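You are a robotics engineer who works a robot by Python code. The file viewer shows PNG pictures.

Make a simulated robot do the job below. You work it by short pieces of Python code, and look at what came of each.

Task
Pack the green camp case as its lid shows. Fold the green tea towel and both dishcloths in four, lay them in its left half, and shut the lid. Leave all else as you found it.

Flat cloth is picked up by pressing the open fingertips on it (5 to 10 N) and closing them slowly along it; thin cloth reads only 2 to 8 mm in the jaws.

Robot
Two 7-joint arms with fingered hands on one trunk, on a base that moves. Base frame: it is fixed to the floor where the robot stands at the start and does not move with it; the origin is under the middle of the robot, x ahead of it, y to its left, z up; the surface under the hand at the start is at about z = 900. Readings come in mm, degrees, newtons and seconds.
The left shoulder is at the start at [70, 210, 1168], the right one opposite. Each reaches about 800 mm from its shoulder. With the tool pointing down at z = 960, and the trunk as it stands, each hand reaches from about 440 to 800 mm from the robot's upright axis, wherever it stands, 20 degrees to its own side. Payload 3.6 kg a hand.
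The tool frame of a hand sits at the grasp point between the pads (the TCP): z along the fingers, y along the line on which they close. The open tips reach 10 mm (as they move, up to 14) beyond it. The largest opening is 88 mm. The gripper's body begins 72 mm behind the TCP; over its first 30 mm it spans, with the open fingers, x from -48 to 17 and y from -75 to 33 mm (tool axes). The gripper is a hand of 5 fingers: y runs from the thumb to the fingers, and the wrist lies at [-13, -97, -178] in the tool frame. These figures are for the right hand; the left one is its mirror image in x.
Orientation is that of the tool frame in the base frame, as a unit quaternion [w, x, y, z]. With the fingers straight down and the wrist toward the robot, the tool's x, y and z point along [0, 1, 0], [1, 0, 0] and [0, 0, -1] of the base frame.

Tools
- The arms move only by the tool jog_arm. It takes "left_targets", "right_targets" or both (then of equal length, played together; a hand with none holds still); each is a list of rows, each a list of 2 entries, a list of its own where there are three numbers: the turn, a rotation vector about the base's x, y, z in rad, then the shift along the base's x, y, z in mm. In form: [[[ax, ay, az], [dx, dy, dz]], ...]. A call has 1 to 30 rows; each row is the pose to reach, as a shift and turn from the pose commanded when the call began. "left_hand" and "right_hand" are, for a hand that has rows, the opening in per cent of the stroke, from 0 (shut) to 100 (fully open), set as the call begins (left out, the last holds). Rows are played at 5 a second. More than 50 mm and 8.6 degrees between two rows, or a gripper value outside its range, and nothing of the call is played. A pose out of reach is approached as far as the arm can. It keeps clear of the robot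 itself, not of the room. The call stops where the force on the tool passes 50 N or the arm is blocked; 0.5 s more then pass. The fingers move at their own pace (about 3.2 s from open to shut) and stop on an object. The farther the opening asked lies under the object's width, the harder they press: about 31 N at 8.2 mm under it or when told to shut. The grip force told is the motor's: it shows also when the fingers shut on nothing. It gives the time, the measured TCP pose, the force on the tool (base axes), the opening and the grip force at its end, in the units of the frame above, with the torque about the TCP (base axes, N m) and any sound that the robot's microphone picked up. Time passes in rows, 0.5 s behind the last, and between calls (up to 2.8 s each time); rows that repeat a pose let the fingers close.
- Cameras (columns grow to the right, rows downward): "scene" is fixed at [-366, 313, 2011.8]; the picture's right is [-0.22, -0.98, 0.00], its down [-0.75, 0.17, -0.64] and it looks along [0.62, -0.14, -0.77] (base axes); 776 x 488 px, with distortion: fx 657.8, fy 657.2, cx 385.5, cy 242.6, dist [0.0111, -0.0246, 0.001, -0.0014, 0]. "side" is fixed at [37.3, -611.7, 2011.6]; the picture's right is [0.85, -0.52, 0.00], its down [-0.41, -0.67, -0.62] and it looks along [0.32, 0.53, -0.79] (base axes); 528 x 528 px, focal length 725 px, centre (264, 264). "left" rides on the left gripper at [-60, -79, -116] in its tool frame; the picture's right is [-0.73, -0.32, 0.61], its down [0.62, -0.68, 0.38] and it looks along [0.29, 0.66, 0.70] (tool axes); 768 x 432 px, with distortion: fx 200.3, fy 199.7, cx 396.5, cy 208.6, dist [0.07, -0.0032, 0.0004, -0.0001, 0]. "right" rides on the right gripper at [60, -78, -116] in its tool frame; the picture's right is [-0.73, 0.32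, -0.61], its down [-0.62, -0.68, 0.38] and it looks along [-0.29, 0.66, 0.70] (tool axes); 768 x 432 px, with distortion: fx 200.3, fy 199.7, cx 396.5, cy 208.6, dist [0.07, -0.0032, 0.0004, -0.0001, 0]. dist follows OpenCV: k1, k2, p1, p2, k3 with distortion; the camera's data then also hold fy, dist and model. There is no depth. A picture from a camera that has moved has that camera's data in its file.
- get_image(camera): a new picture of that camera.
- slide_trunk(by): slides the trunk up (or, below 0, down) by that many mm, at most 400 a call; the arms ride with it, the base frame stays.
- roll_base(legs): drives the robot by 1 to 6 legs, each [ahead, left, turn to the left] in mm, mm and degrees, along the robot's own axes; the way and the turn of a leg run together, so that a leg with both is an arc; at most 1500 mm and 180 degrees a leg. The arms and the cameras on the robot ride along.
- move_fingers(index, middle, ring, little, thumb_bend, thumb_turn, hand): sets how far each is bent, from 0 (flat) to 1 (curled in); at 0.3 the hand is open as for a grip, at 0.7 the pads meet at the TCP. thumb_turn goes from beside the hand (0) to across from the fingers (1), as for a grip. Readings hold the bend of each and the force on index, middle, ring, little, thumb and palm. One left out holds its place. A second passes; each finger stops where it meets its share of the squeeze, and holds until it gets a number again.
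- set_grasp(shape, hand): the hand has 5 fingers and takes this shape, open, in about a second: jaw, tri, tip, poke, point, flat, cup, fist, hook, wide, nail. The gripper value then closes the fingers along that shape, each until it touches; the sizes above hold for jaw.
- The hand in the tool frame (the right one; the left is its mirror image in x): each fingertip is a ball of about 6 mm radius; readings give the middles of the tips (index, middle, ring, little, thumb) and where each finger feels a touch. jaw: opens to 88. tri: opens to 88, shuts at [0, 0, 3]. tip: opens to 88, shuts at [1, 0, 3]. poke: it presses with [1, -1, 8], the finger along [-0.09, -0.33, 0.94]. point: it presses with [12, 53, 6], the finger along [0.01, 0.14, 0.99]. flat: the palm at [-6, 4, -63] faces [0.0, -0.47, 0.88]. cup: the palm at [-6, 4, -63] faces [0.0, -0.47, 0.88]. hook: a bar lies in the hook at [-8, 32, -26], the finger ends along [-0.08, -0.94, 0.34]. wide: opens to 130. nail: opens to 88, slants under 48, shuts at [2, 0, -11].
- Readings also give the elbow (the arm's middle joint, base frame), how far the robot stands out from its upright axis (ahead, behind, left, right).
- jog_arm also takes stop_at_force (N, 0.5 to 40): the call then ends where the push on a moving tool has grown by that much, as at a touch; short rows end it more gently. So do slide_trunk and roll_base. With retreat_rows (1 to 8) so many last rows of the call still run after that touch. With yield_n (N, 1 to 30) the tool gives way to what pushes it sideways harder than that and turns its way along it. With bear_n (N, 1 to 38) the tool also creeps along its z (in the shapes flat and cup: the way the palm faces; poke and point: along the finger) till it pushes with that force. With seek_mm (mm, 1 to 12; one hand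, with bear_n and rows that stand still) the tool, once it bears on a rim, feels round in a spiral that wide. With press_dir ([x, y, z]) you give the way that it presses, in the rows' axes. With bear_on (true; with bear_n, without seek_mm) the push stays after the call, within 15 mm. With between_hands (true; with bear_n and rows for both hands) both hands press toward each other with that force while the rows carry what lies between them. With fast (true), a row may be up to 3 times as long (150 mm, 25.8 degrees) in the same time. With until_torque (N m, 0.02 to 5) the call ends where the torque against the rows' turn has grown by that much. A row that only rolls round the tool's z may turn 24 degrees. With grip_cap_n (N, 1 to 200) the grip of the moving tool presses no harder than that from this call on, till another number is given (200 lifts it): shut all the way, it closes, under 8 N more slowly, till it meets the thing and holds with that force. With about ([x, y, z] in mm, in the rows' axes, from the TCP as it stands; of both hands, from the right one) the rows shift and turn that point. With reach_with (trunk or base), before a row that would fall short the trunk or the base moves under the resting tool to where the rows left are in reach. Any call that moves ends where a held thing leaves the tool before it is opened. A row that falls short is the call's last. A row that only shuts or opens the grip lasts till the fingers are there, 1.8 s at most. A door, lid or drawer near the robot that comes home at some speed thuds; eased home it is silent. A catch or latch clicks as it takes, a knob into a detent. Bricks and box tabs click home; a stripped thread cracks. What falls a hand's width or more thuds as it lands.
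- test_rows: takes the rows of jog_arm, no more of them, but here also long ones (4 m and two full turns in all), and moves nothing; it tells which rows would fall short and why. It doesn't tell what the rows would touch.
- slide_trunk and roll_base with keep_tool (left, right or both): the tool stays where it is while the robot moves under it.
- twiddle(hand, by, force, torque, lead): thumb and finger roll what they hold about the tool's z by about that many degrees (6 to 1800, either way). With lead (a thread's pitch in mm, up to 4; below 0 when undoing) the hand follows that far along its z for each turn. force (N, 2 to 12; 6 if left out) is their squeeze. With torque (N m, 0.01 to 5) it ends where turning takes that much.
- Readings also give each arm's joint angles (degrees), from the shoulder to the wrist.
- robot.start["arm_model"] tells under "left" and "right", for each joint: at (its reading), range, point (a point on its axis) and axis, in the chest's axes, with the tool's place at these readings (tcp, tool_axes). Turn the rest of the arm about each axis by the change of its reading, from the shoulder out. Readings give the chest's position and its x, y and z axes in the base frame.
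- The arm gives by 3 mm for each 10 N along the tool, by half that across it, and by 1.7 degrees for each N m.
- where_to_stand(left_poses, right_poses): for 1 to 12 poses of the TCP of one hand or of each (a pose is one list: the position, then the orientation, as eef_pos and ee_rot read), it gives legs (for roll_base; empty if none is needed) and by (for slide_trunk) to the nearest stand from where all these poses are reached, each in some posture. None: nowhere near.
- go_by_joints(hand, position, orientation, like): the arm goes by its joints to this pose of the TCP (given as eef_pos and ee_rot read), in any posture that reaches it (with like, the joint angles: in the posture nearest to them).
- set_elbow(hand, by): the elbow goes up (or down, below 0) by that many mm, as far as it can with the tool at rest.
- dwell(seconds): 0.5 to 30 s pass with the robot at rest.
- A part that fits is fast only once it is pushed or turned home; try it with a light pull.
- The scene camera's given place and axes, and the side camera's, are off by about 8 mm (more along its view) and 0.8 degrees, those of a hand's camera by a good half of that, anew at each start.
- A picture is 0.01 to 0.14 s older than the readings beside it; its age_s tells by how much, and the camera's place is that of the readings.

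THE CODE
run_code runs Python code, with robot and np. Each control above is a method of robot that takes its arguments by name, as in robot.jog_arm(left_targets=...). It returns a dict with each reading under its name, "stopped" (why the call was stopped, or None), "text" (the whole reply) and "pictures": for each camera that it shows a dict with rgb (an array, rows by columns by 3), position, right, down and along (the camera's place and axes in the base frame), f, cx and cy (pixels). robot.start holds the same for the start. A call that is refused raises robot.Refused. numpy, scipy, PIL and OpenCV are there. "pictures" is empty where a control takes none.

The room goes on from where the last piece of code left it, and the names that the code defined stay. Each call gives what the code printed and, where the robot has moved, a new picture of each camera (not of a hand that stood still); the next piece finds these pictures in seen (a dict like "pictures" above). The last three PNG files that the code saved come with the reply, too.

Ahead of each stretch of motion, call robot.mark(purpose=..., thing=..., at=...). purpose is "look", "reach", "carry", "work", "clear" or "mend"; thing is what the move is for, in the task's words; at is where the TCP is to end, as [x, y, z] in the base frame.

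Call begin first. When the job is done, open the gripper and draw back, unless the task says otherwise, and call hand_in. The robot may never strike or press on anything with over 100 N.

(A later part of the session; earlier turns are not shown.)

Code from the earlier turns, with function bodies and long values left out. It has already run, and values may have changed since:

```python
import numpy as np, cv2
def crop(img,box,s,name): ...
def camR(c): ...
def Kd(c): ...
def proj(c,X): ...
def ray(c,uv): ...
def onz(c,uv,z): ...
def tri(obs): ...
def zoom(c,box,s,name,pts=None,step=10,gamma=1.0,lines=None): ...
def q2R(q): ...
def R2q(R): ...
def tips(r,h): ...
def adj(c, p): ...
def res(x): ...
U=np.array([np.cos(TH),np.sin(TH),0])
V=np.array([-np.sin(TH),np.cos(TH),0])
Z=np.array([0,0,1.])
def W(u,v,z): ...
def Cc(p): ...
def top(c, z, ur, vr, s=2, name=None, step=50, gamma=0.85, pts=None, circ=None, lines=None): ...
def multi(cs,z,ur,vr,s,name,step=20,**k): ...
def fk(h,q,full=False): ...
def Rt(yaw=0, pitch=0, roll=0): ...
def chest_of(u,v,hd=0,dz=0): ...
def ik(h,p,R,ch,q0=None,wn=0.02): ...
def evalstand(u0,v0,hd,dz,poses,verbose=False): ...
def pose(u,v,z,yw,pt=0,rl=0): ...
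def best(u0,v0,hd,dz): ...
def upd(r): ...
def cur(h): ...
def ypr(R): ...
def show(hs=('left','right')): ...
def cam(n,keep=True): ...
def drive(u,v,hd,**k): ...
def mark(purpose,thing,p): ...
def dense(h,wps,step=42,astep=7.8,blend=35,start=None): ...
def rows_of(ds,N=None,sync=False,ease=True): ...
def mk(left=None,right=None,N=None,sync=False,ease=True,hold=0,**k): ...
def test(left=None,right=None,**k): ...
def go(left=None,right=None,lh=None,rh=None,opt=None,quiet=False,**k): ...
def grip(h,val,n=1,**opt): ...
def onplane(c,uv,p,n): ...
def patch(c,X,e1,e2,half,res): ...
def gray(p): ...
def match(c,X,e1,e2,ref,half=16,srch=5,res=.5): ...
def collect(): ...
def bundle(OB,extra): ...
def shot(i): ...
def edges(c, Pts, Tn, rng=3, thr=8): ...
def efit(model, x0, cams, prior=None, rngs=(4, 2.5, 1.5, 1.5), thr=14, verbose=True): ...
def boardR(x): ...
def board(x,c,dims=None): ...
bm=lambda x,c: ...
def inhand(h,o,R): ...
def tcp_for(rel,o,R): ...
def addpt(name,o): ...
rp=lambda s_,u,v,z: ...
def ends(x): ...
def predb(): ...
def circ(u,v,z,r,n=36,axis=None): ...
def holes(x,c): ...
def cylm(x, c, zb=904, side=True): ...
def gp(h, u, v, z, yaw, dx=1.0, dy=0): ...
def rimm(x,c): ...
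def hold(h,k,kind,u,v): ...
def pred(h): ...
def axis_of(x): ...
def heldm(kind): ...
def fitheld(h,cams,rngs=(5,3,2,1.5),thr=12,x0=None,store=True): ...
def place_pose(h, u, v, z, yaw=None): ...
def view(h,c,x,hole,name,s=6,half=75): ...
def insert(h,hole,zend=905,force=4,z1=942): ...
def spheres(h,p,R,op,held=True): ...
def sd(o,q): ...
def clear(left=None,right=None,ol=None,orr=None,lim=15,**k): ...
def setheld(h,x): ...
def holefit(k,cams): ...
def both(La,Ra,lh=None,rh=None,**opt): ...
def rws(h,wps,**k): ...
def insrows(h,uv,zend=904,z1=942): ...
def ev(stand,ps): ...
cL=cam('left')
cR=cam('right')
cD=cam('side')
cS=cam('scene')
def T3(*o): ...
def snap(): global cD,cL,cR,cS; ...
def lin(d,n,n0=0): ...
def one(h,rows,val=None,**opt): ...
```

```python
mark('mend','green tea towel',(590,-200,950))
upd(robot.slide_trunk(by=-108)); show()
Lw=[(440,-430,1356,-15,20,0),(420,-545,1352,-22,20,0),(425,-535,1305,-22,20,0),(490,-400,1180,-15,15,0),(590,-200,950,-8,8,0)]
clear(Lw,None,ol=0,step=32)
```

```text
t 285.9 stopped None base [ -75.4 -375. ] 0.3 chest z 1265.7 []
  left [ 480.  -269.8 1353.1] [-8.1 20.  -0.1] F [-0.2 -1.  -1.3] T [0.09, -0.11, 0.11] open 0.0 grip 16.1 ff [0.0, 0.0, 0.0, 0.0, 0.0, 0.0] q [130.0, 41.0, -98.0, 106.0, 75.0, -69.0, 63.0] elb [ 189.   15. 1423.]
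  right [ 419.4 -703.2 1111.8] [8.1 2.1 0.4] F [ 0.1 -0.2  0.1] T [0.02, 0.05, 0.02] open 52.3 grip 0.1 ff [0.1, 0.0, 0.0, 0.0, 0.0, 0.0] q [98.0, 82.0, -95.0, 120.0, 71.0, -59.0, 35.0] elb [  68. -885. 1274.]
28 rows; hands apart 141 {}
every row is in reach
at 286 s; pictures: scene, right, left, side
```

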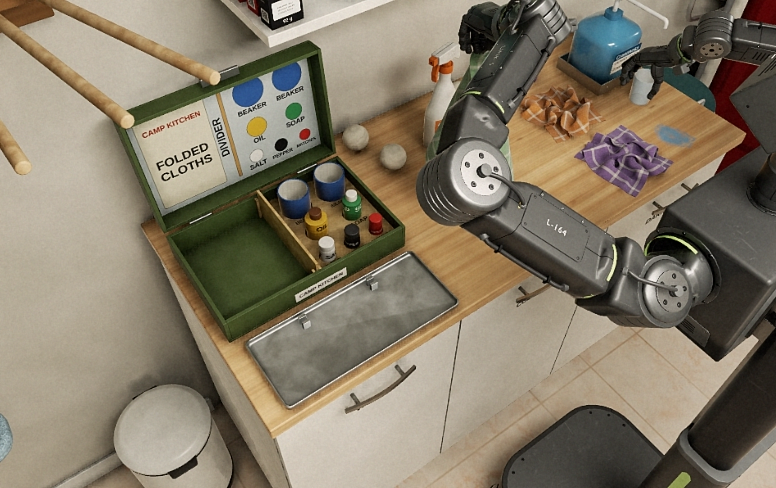

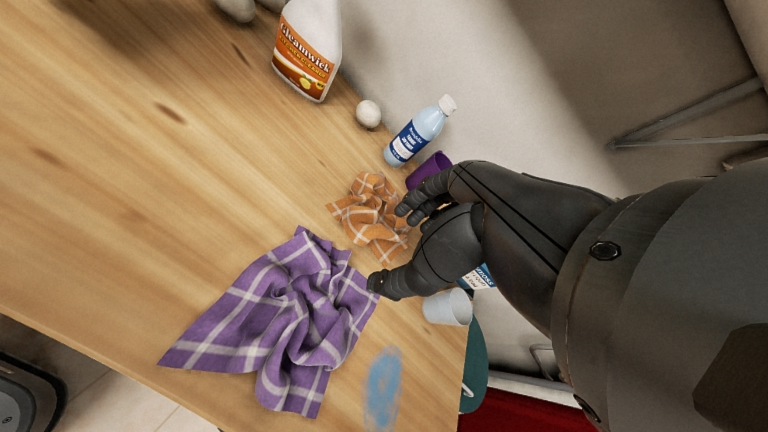

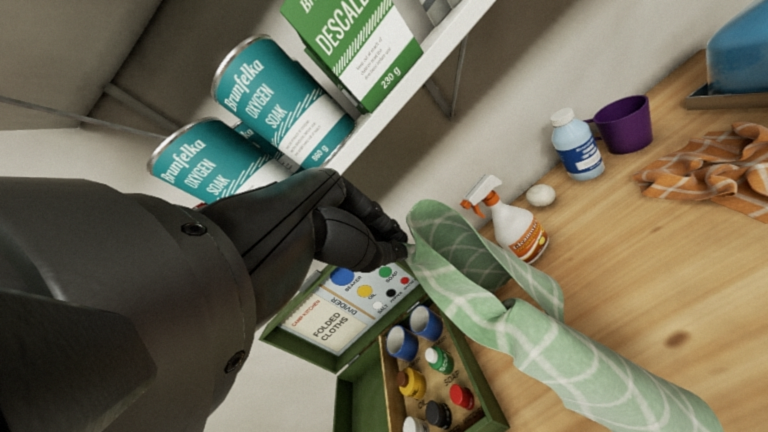

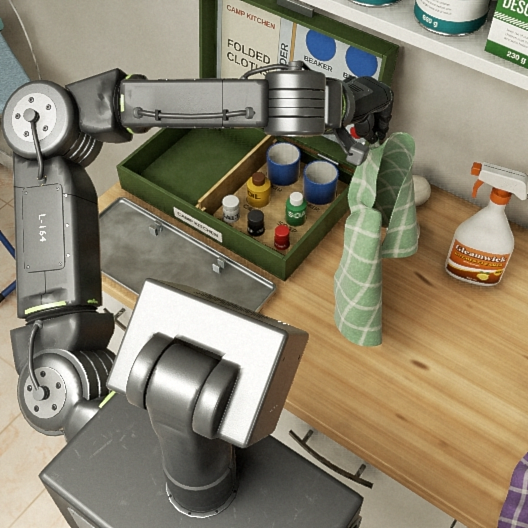

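```python
Lw=[(455,-430,1345,-15,20,0),(450,-535,1330,-22,20,0),(455,-525,1280,-22,20,0),(515,-390,1160,-15,15,0),(590,-205,950,-8,8,0)]
go(left=Lw,step=29)
snap()
multi([cS,cD],905,(280,680),(-620,-140),1.8,'m1.png',50)
multi([cL,cR],905,(280,680),(-620,-140),1.8,'m2.png',50)
```

```text
t 292.9 stopped None base [ -75.4 -375. ] 0.3 chest z 1264.5 []
  left [ 590.6 -204.8  949.2] [-8.1  8.1  0. ] F [-0.1 -0.7 -0.1] T [0.06, -0.01, 0.06] open 0.0 grip 16.1 ff [0.0, 0.1, 0.0, 0.1, 0.0, 0.0] q [91.0, 33.0, -121.0, 80.0, 45.0, -32.0, 74.0] elb [ 267.  -18. 1254.]
at 293 s; pictures: scene, left, side, m1.png, m2.png
```

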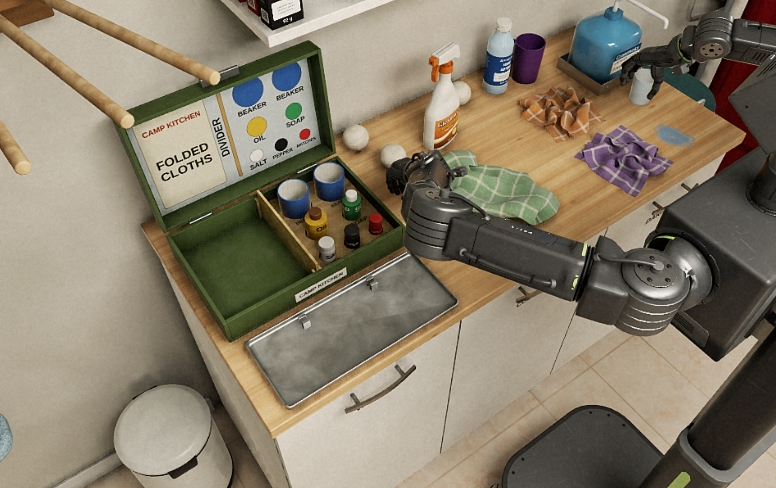

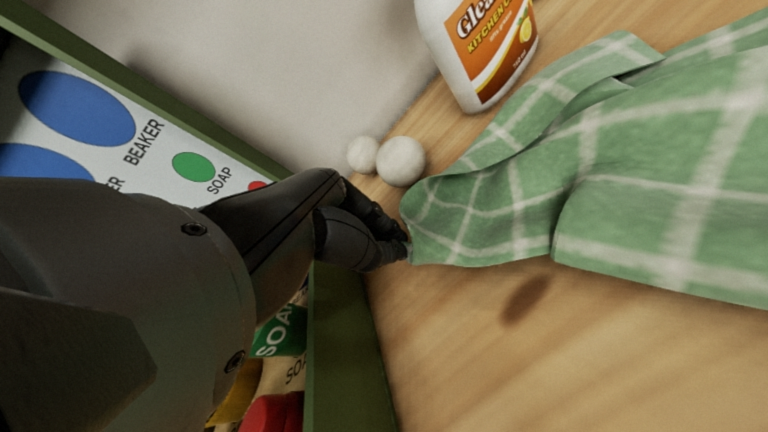

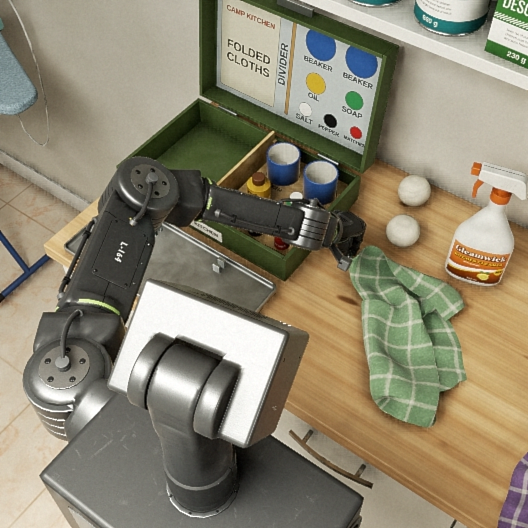

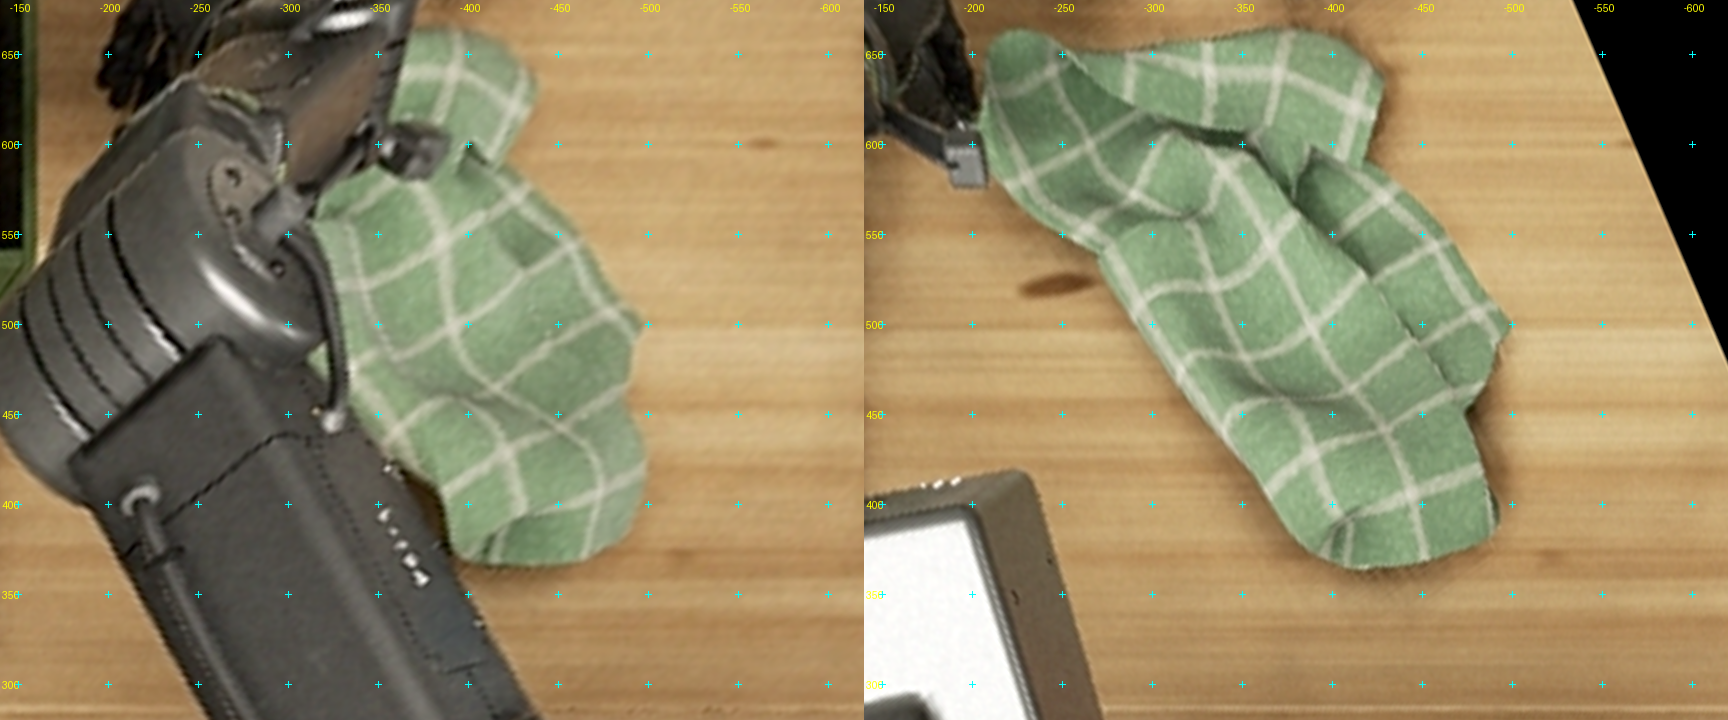

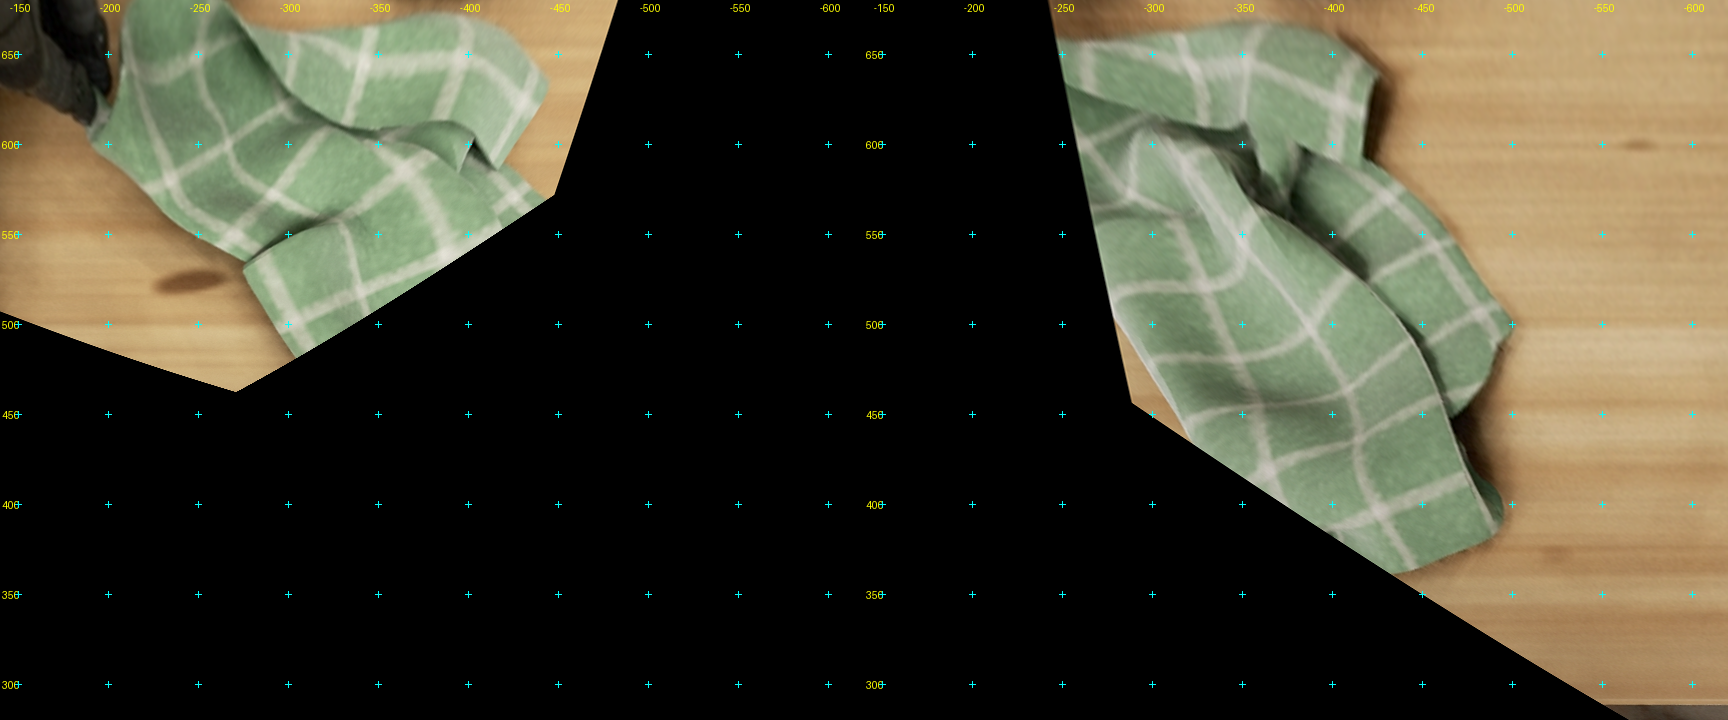

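```python
zoom(cD,(340,235,480,435),6,'d.png',gamma=0.9)
zoom(cR,(0,0,260,150),6,'r.png',gamma=0.8)
zoom(cL,(480,10,720,200),6,'l.png',gamma=0.9)
```

```text
at 293 s; pictures: d.png, r.png, l.png
```

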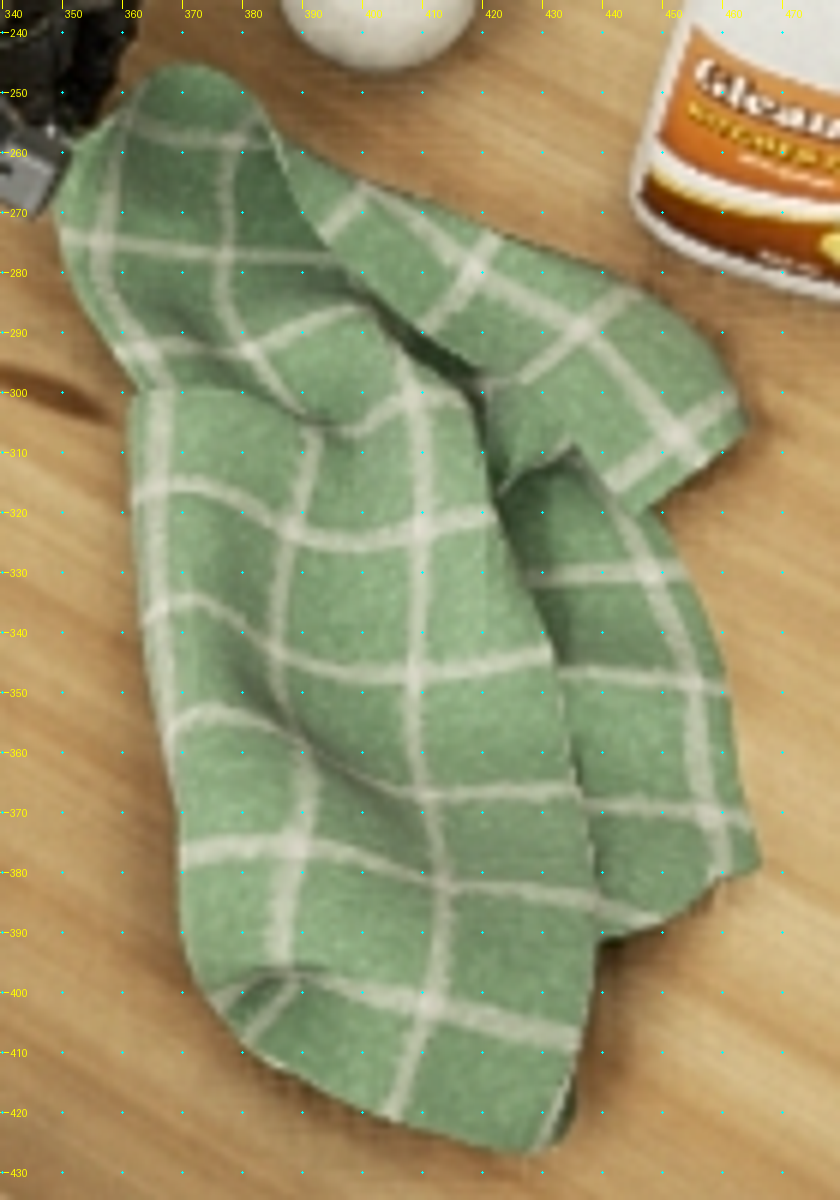

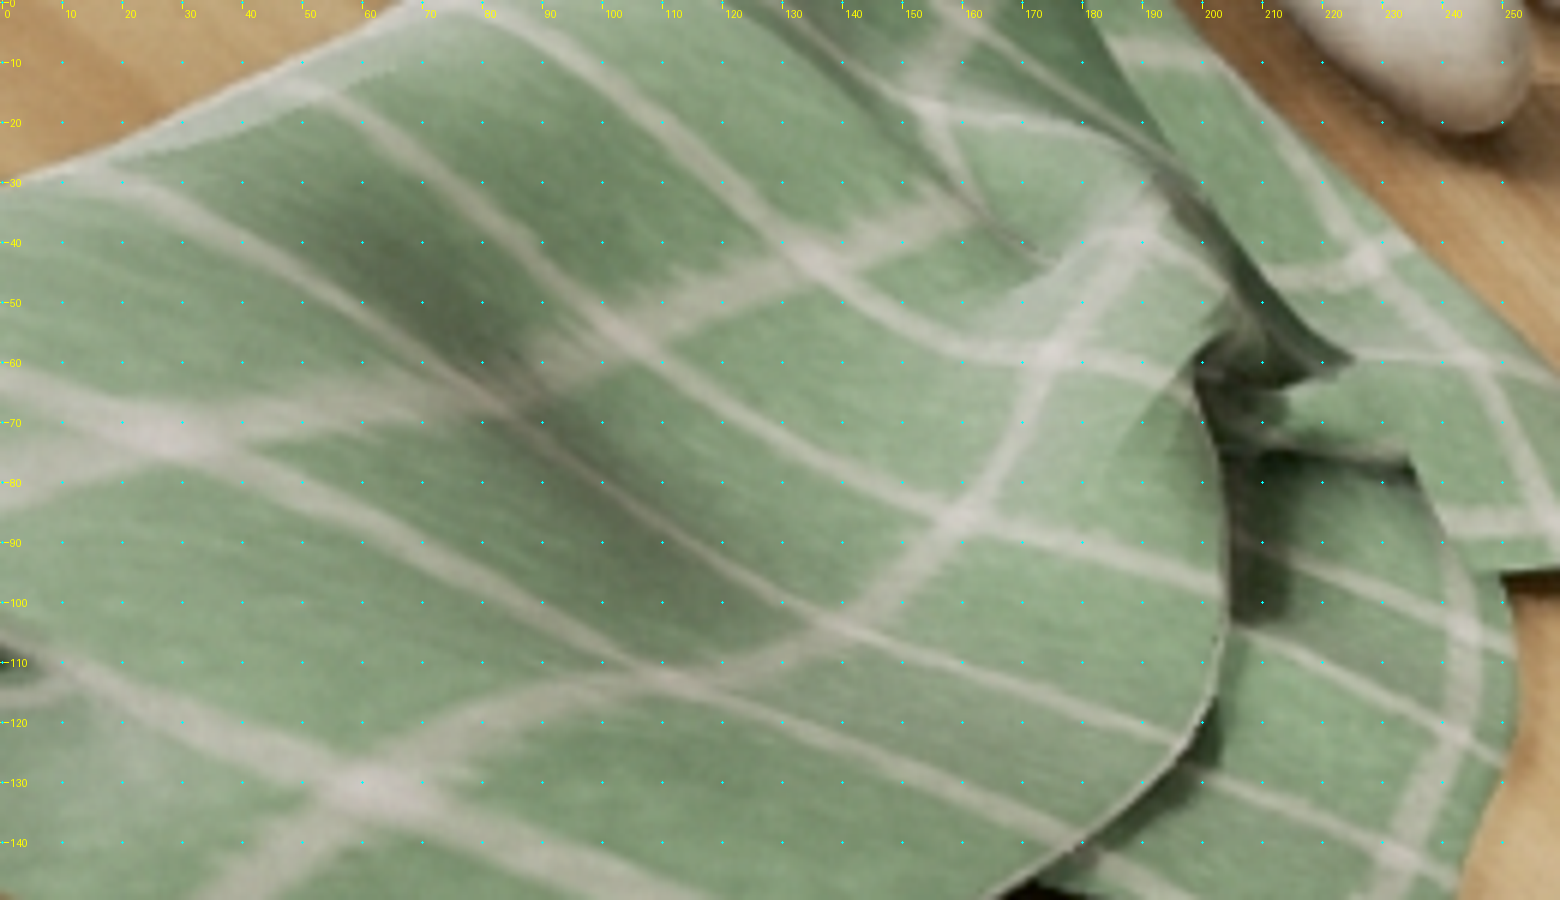

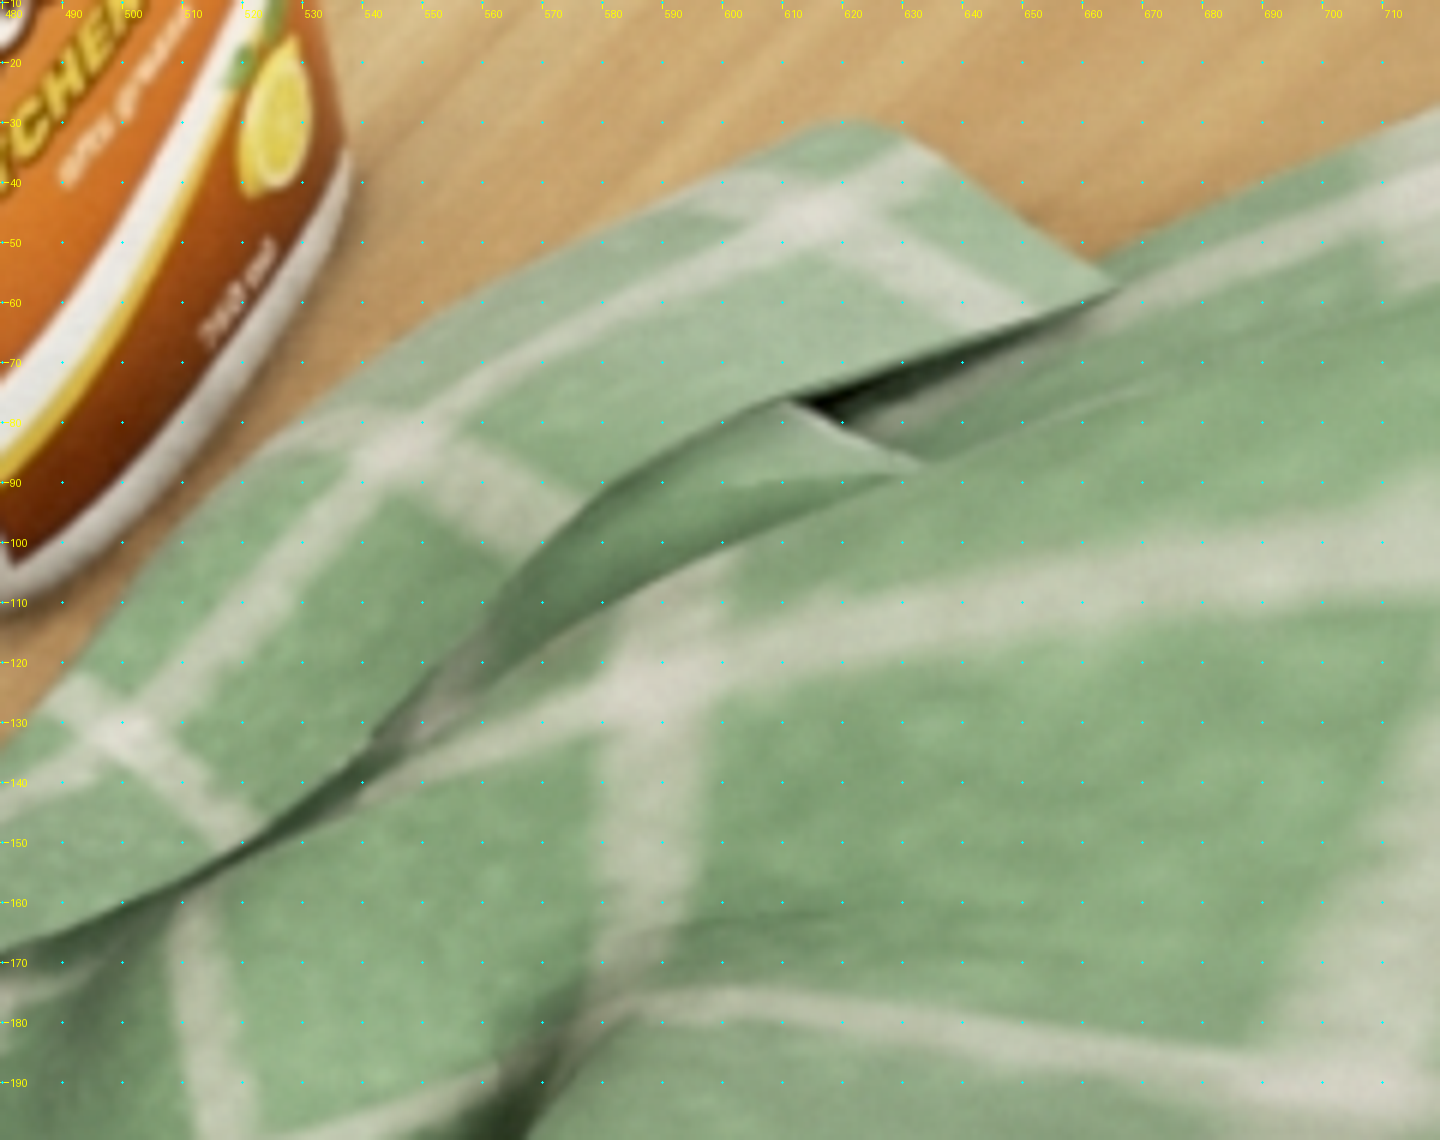

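```python
print('A'); T3((cD,(443,320)),(cL,(666,58)),(cR,(250,95)))
print('A x'); T3((cD,(453,307.5)),(cL,(616,45)),(cR,(256,86)))
print('A x2'); T3((cD,(436.5,289.5)),(cL,(546,84)),(cR,(245,60)))
print('notch'); T3((cD,(435,309)),(cL,(610,76)),(cR,(234,76)))
print('pt'); T3((cD,(421,298)),(cR,(225,59)))
print('low x1'); T3((cD,(448,330)),(cR,(243,104)))
print('low x2'); T3((cD,(455,349)),(cR,(242,122)))
print('low x3'); T3((cD,(457,370)),(cR,(232,142)))
zoom(cR,(180,30,290,200),7,'r.png',gamma=0.8)
zoom(cS,(435,140,570,235),10,'s.png',gamma=0.9)
```

```text
A
[ 587.9 -415.2  905.2] [2.6, 6.8, 4.3]
A x
[ 608.7 -414.3  919. ] [1.1, 2.3, 1.6]
A x2
[ 622.3 -374.7  927.6] [0.2, 0.4, 0.3]
notch
[ 591.4 -390.4  916.6] [0.7, 4.5, 0.9]
pt
[ 604.2 -357.1  910.3] [1.3, 1.6]
low x1
[ 571.3 -428.5  903.9] [0.2, 0.2]
low x2
[ 542.8 -456.8  904.9] [0.2, 0.2]
low x3
[ 508.9 -478.4  900. ] [0.2, 0.2]
at 293 s; pictures: r.png, s.png
```

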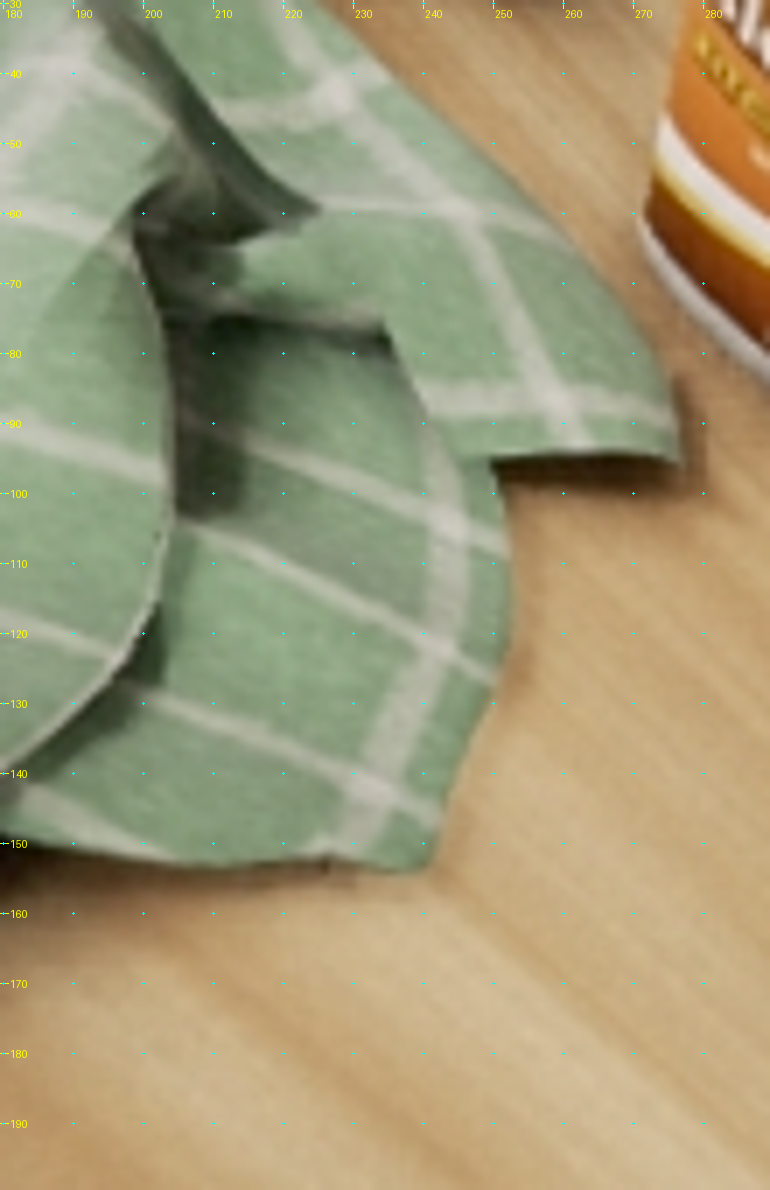

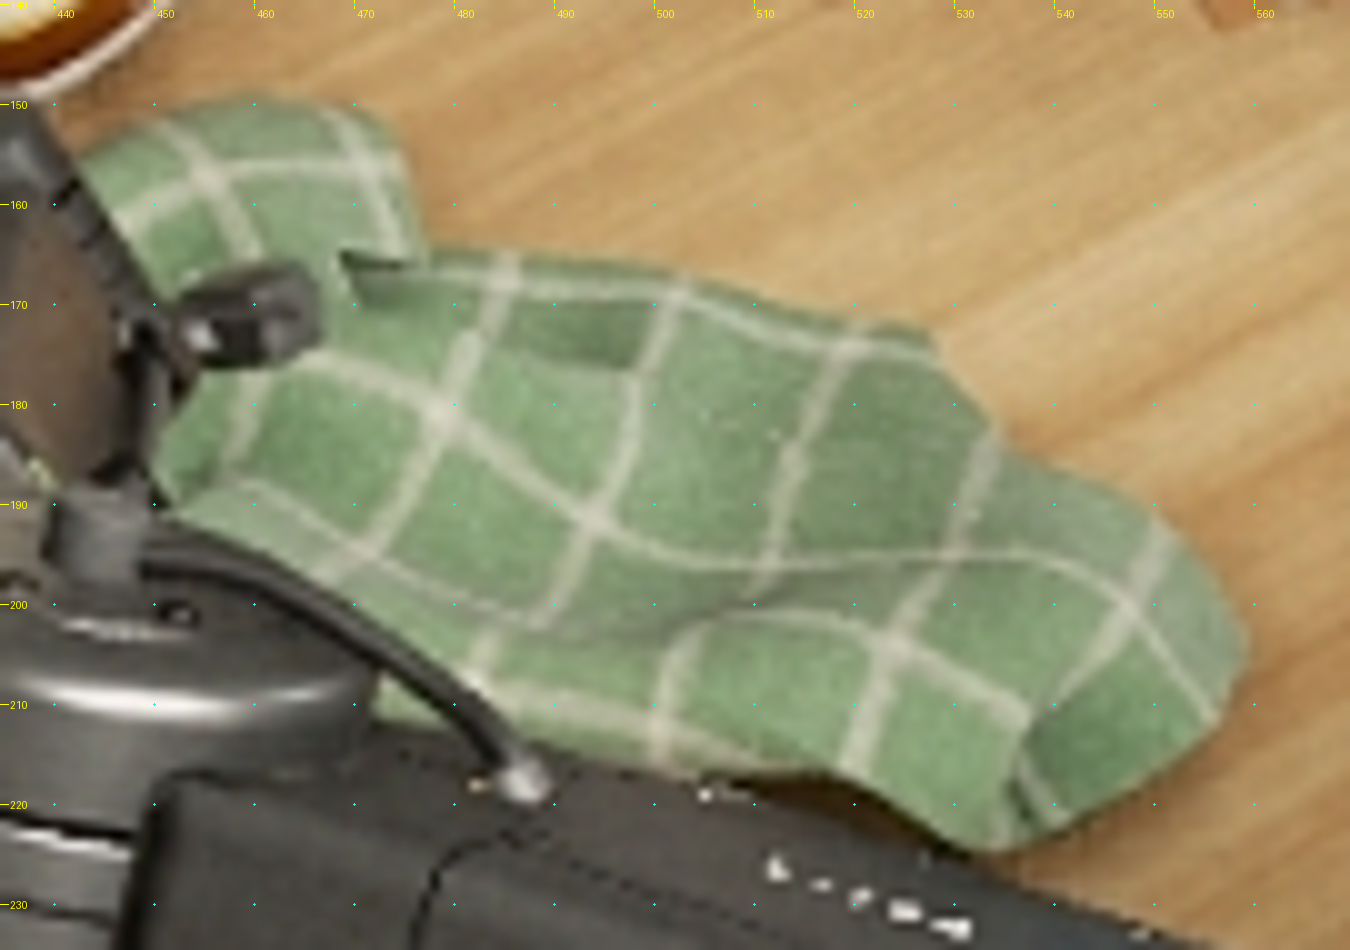

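```python
T3((cD,(455.5,312.5)),(cR,(261.5,94)),(cL,(633,36)))
T3((cD,(453,307.5)),(cR,(257,86.5)),(cL,(616,45)))
T3((cD,(464,305.5)),(cR,(277,94)))
T3((cD,(443,320)),(cL,(666,58)))
T3((cD,(441,315.5)),(cR,(238.5,87)),(cL,(645,64)))
Rw=[(520,-560,1040,40,20,0),(592,-465,950,72,40,0),(600,-440,922,72,42,0)]
clear(None,Rw,orr=35,lim=40)
for pit in (35,42,50):
    s_=spheres('right',W(606,-410,916),Rt(72,pit,0),30); print(pit,np.round(s_[:,2]-s_[:,3]-901.5))
```

```text
[ 607.4 -424.2  914.2] [0.6, 0.5, 2.5]
[ 609.4 -414.7  918.5] [0.7, 1.2, 1.6]
[ 631.7 -429.8  913.9] [1.0, 1.1]
[ 582.7 -412.   908.4] [0.1, 0.2]
[ 586.3 -404.9  911.2] [0.4, 1.1, 1.8]
12 rows; hands apart 195 {}
right hand would fall short: row 11, 12 (row 11: the arm is stretched; short by 20.0 mm and 1.0 degrees; the last pose is in reach with the trunk moved by -50.0 mm; with reach_with the robot looks for a place from which the rows are in reach)
35 [18. 18. 37. 37. 54. 54. 42. 47. -5.  6. 17. 41. 41. 49. 59. 53.]
42 [20. 20. 39. 39. 53. 53. 41. 45. -7.  2. 11. 35. 30. 32. 36. 35.]
50 [23. 23. 40. 40. 51. 51. 40. 43. -9. -2.  3. 27. 15. 11.  9. 15.]
at 293 s; pictures: scene, side
```

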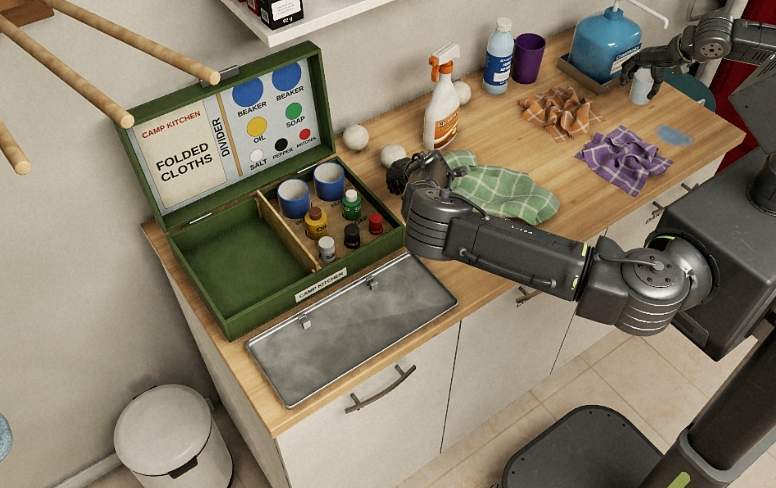

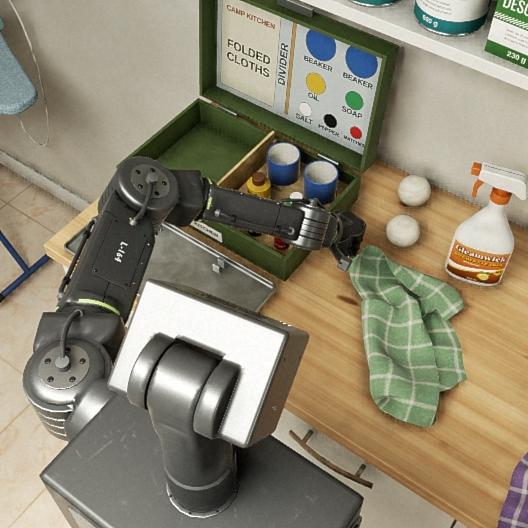

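```python
for yw in (60,50,42):
    d=np.array([np.cos(np.radians(yw)),np.sin(np.radians(yw))]); g=np.array([609,-403])
    Rw=[(500,-580,1040,30,20,0),(*(g-55*d),955,yw,41,0),(*(g-32*d),925,yw,42,0),(*g,924.5,yw,42,0,{'step':10})]
    print(yw); clear(None,Rw,orr=32,lim=40)
    s_=spheres('right',W(*g,924.5),Rt(yw,42,0),30); print(np.round(s_[[8,9,10,13,14,15]]))
```

```text
60
15 rows; hands apart 159 {('right', 'spray'): (38.4, 15.0, 7.0)}
every row is in reach
[[ 602. -415.  909.    6.]
 [ 594. -430.  921.    9.]
 [ 582. -451.  936.   15.]
 [ 547. -536.  982.   40.]
 [ 525. -575.  992.   46.]
 [ 485. -497.  967.   22.]]
50
14 rows; hands apart 161 {}
every row is in reach
[[ 600. -414.  909.    6.]
 [ 589. -426.  921.    9.]
 [ 574. -445.  936.   15.]
 [ 525. -523.  982.   40.]
 [ 496. -558.  992.   46.]
 [ 471. -474.  967.   22.]]
42
14 rows; hands apart 162 {}
every row is in reach
[[ 598. -413.  909.    6.]
 [ 586. -423.  921.    9.]
 [ 568. -440.  936.   15.]
 [ 509. -510.  982.   40.]
 [ 476. -541.  992.   46.]
 [ 462. -455.  967.   22.]]
at 293 s; pictures: scene, side
```

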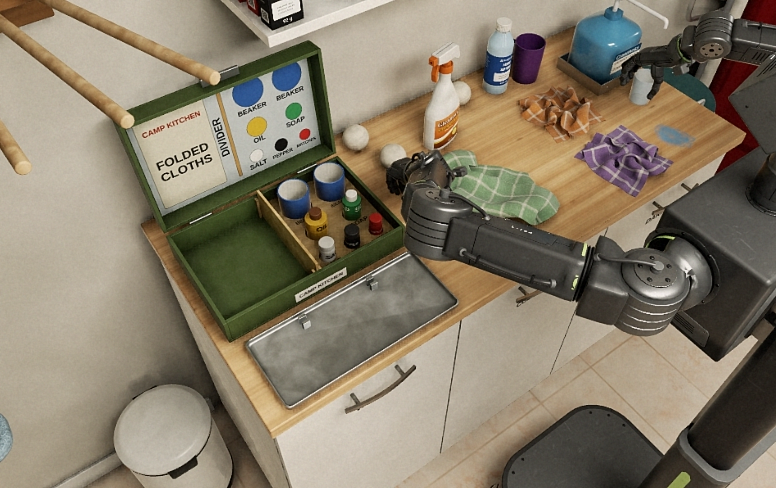

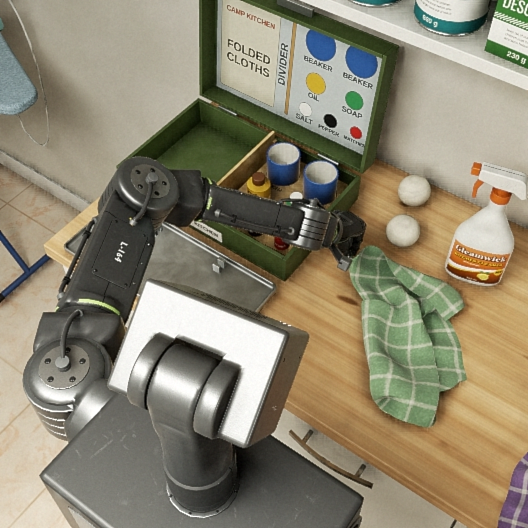

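```python
yw=61; d=np.array([np.cos(np.radians(yw)),np.sin(np.radians(yw))]); g=np.array([615,-404])
Rw=[(500,-580,1040,30,20,0),(*(g-52*d),955,yw,41,0),(*(g-30*d),926,yw,42,0),(*g,925.3,yw,42,0,{'step':8})]
mark('mend','green tea towel',(615,-404,925))
go(right=Rw,rh=35,blend=15)
snap()
zoom(cR,(300,150,480,330),6,'r.png',gamma=0.7)
zoom(cL,(500,0,740,160),5,'l.png',gamma=0.8)
```

```text
t 296.8 stopped None base [ -75.4 -374.9] 0.3 chest z 1265.9 []
  right [ 617.3 -403.   924.4] [61.  41.8 -0. ] F [-1.6  0.1 -1.9] T [0.23, -0.15, -0.22] open 30.8 grip 0.0 ff [0.0, 0.0, 0.0, 0.0, 0.0, 0.0] q [68.0, 6.0, -125.0, 16.0, 41.0, 52.0, 58.0] elb [ 276. -592. 1134.]
at 297 s; pictures: scene, right, side, r.png, l.png
```

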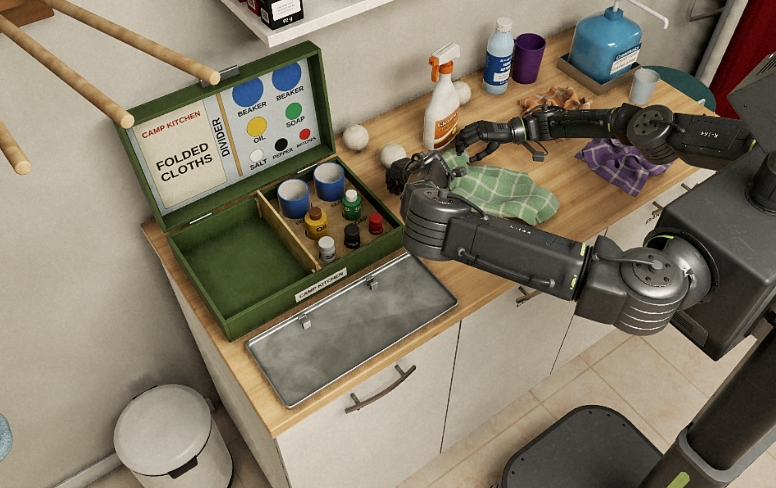

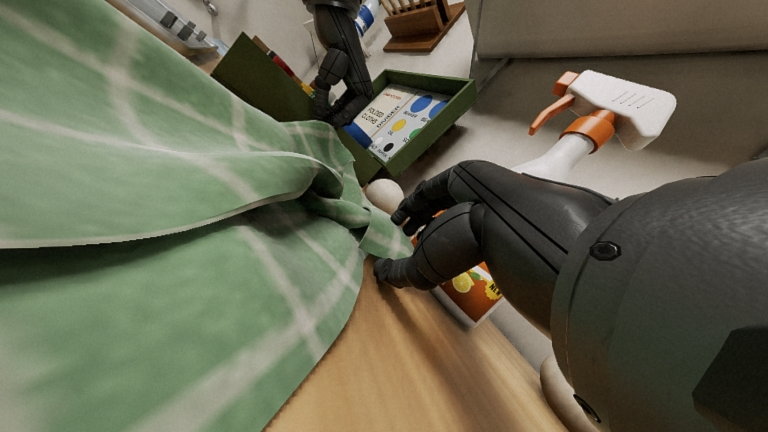

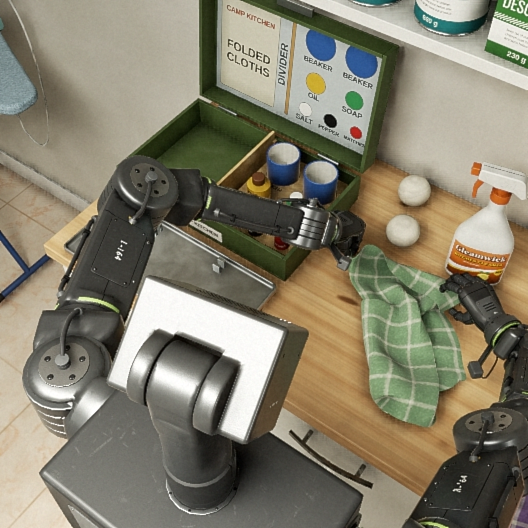

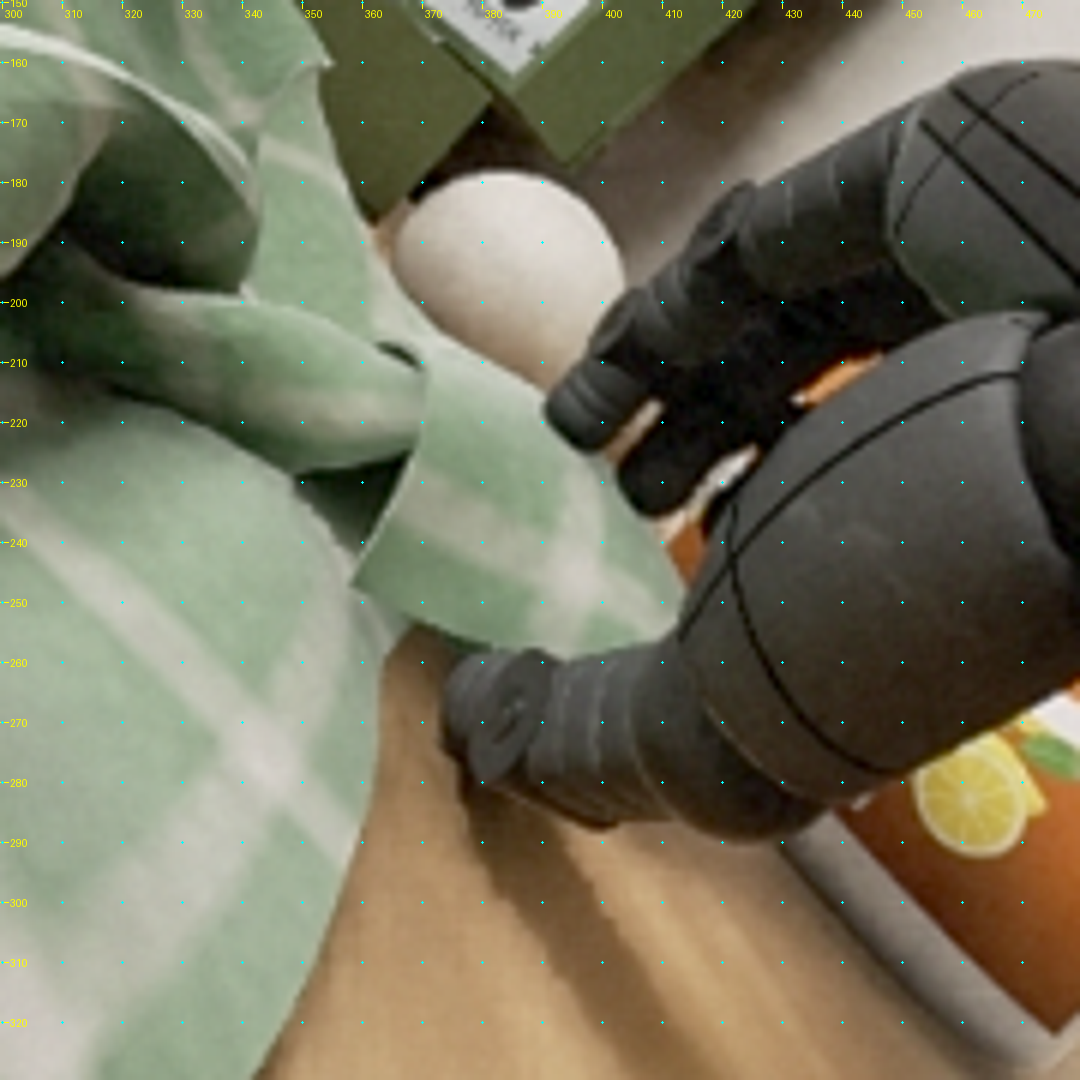

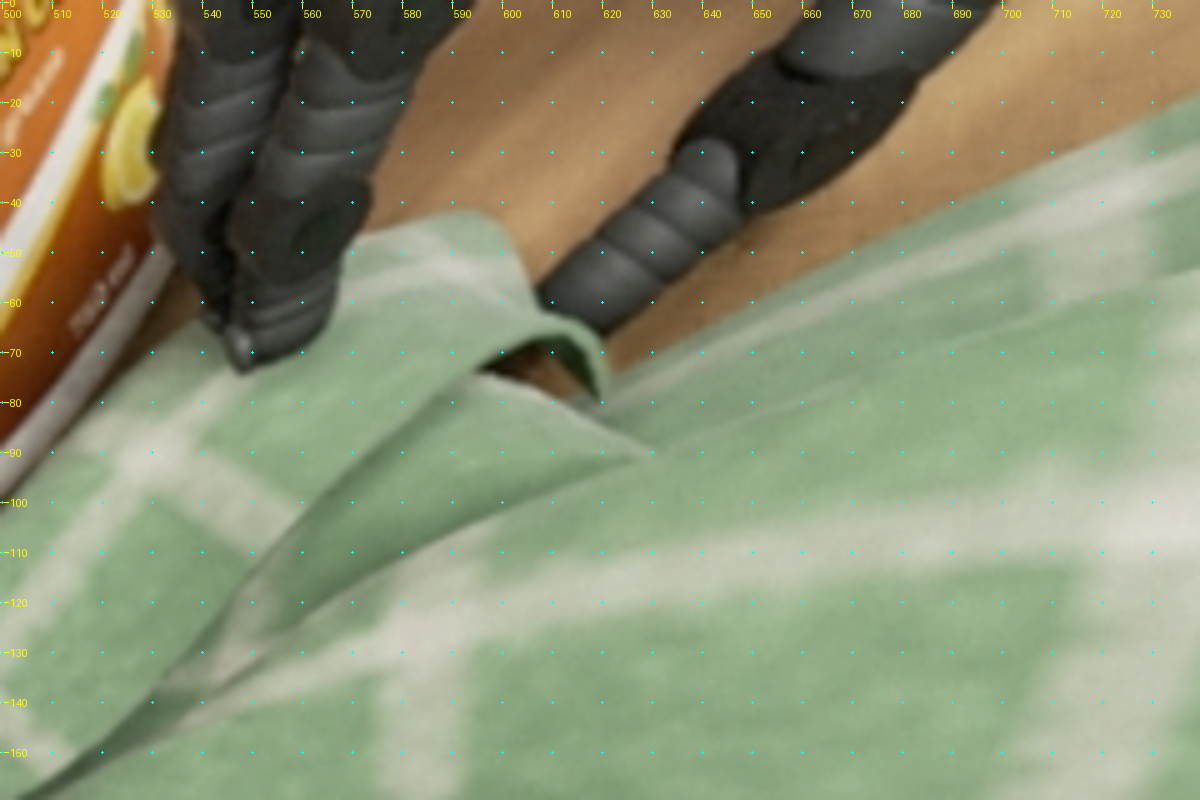

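```python
one('right',[[[0,0,0],list(map(float,(d[0]*U+d[1]*V)*1.2*(i+1)-1.3*(i+1)*Z))] for i in range(6)],0,grip_cap_n=18)
snap()
zoom(cR,(300,150,480,330),6,'r.png',gamma=0.7)
zoom(cL,(500,0,740,160),5,'l.png',gamma=0.8)
```

```text
t 298.2 stopped None base [ -75.4 -375. ] 0.3 chest z 1264.4 []
  left [ 590.7 -204.   949.2] [-8.1  8.3  0. ] F [-0.6 -1.2 -0.1] T [0.12, -0.05, 0.09] open 0.0 grip 15.8 ff [0.1, 0.0, 0.0, 0.1, 0.0, 0.0] q [91.0, 33.0, -120.0, 80.0, 45.0, -32.0, 74.0] elb [ 266.  -17. 1254.]
  right [ 617.7 -400.3  922.1] [61.  41.9 -0. ] F [-1.7  0.4 -0.6] T [0.17, -0.14, -0.27] open 0.0 grip 8.9 ff [0.0, 0.0, 0.0, 0.0, 0.0, 0.0] q [66.0, 4.0, -124.0, 13.0, 40.0, 53.0, 60.0] elb [ 273. -583. 1127.]
at 299 s; pictures: scene, right, side, r.png, l.png
```

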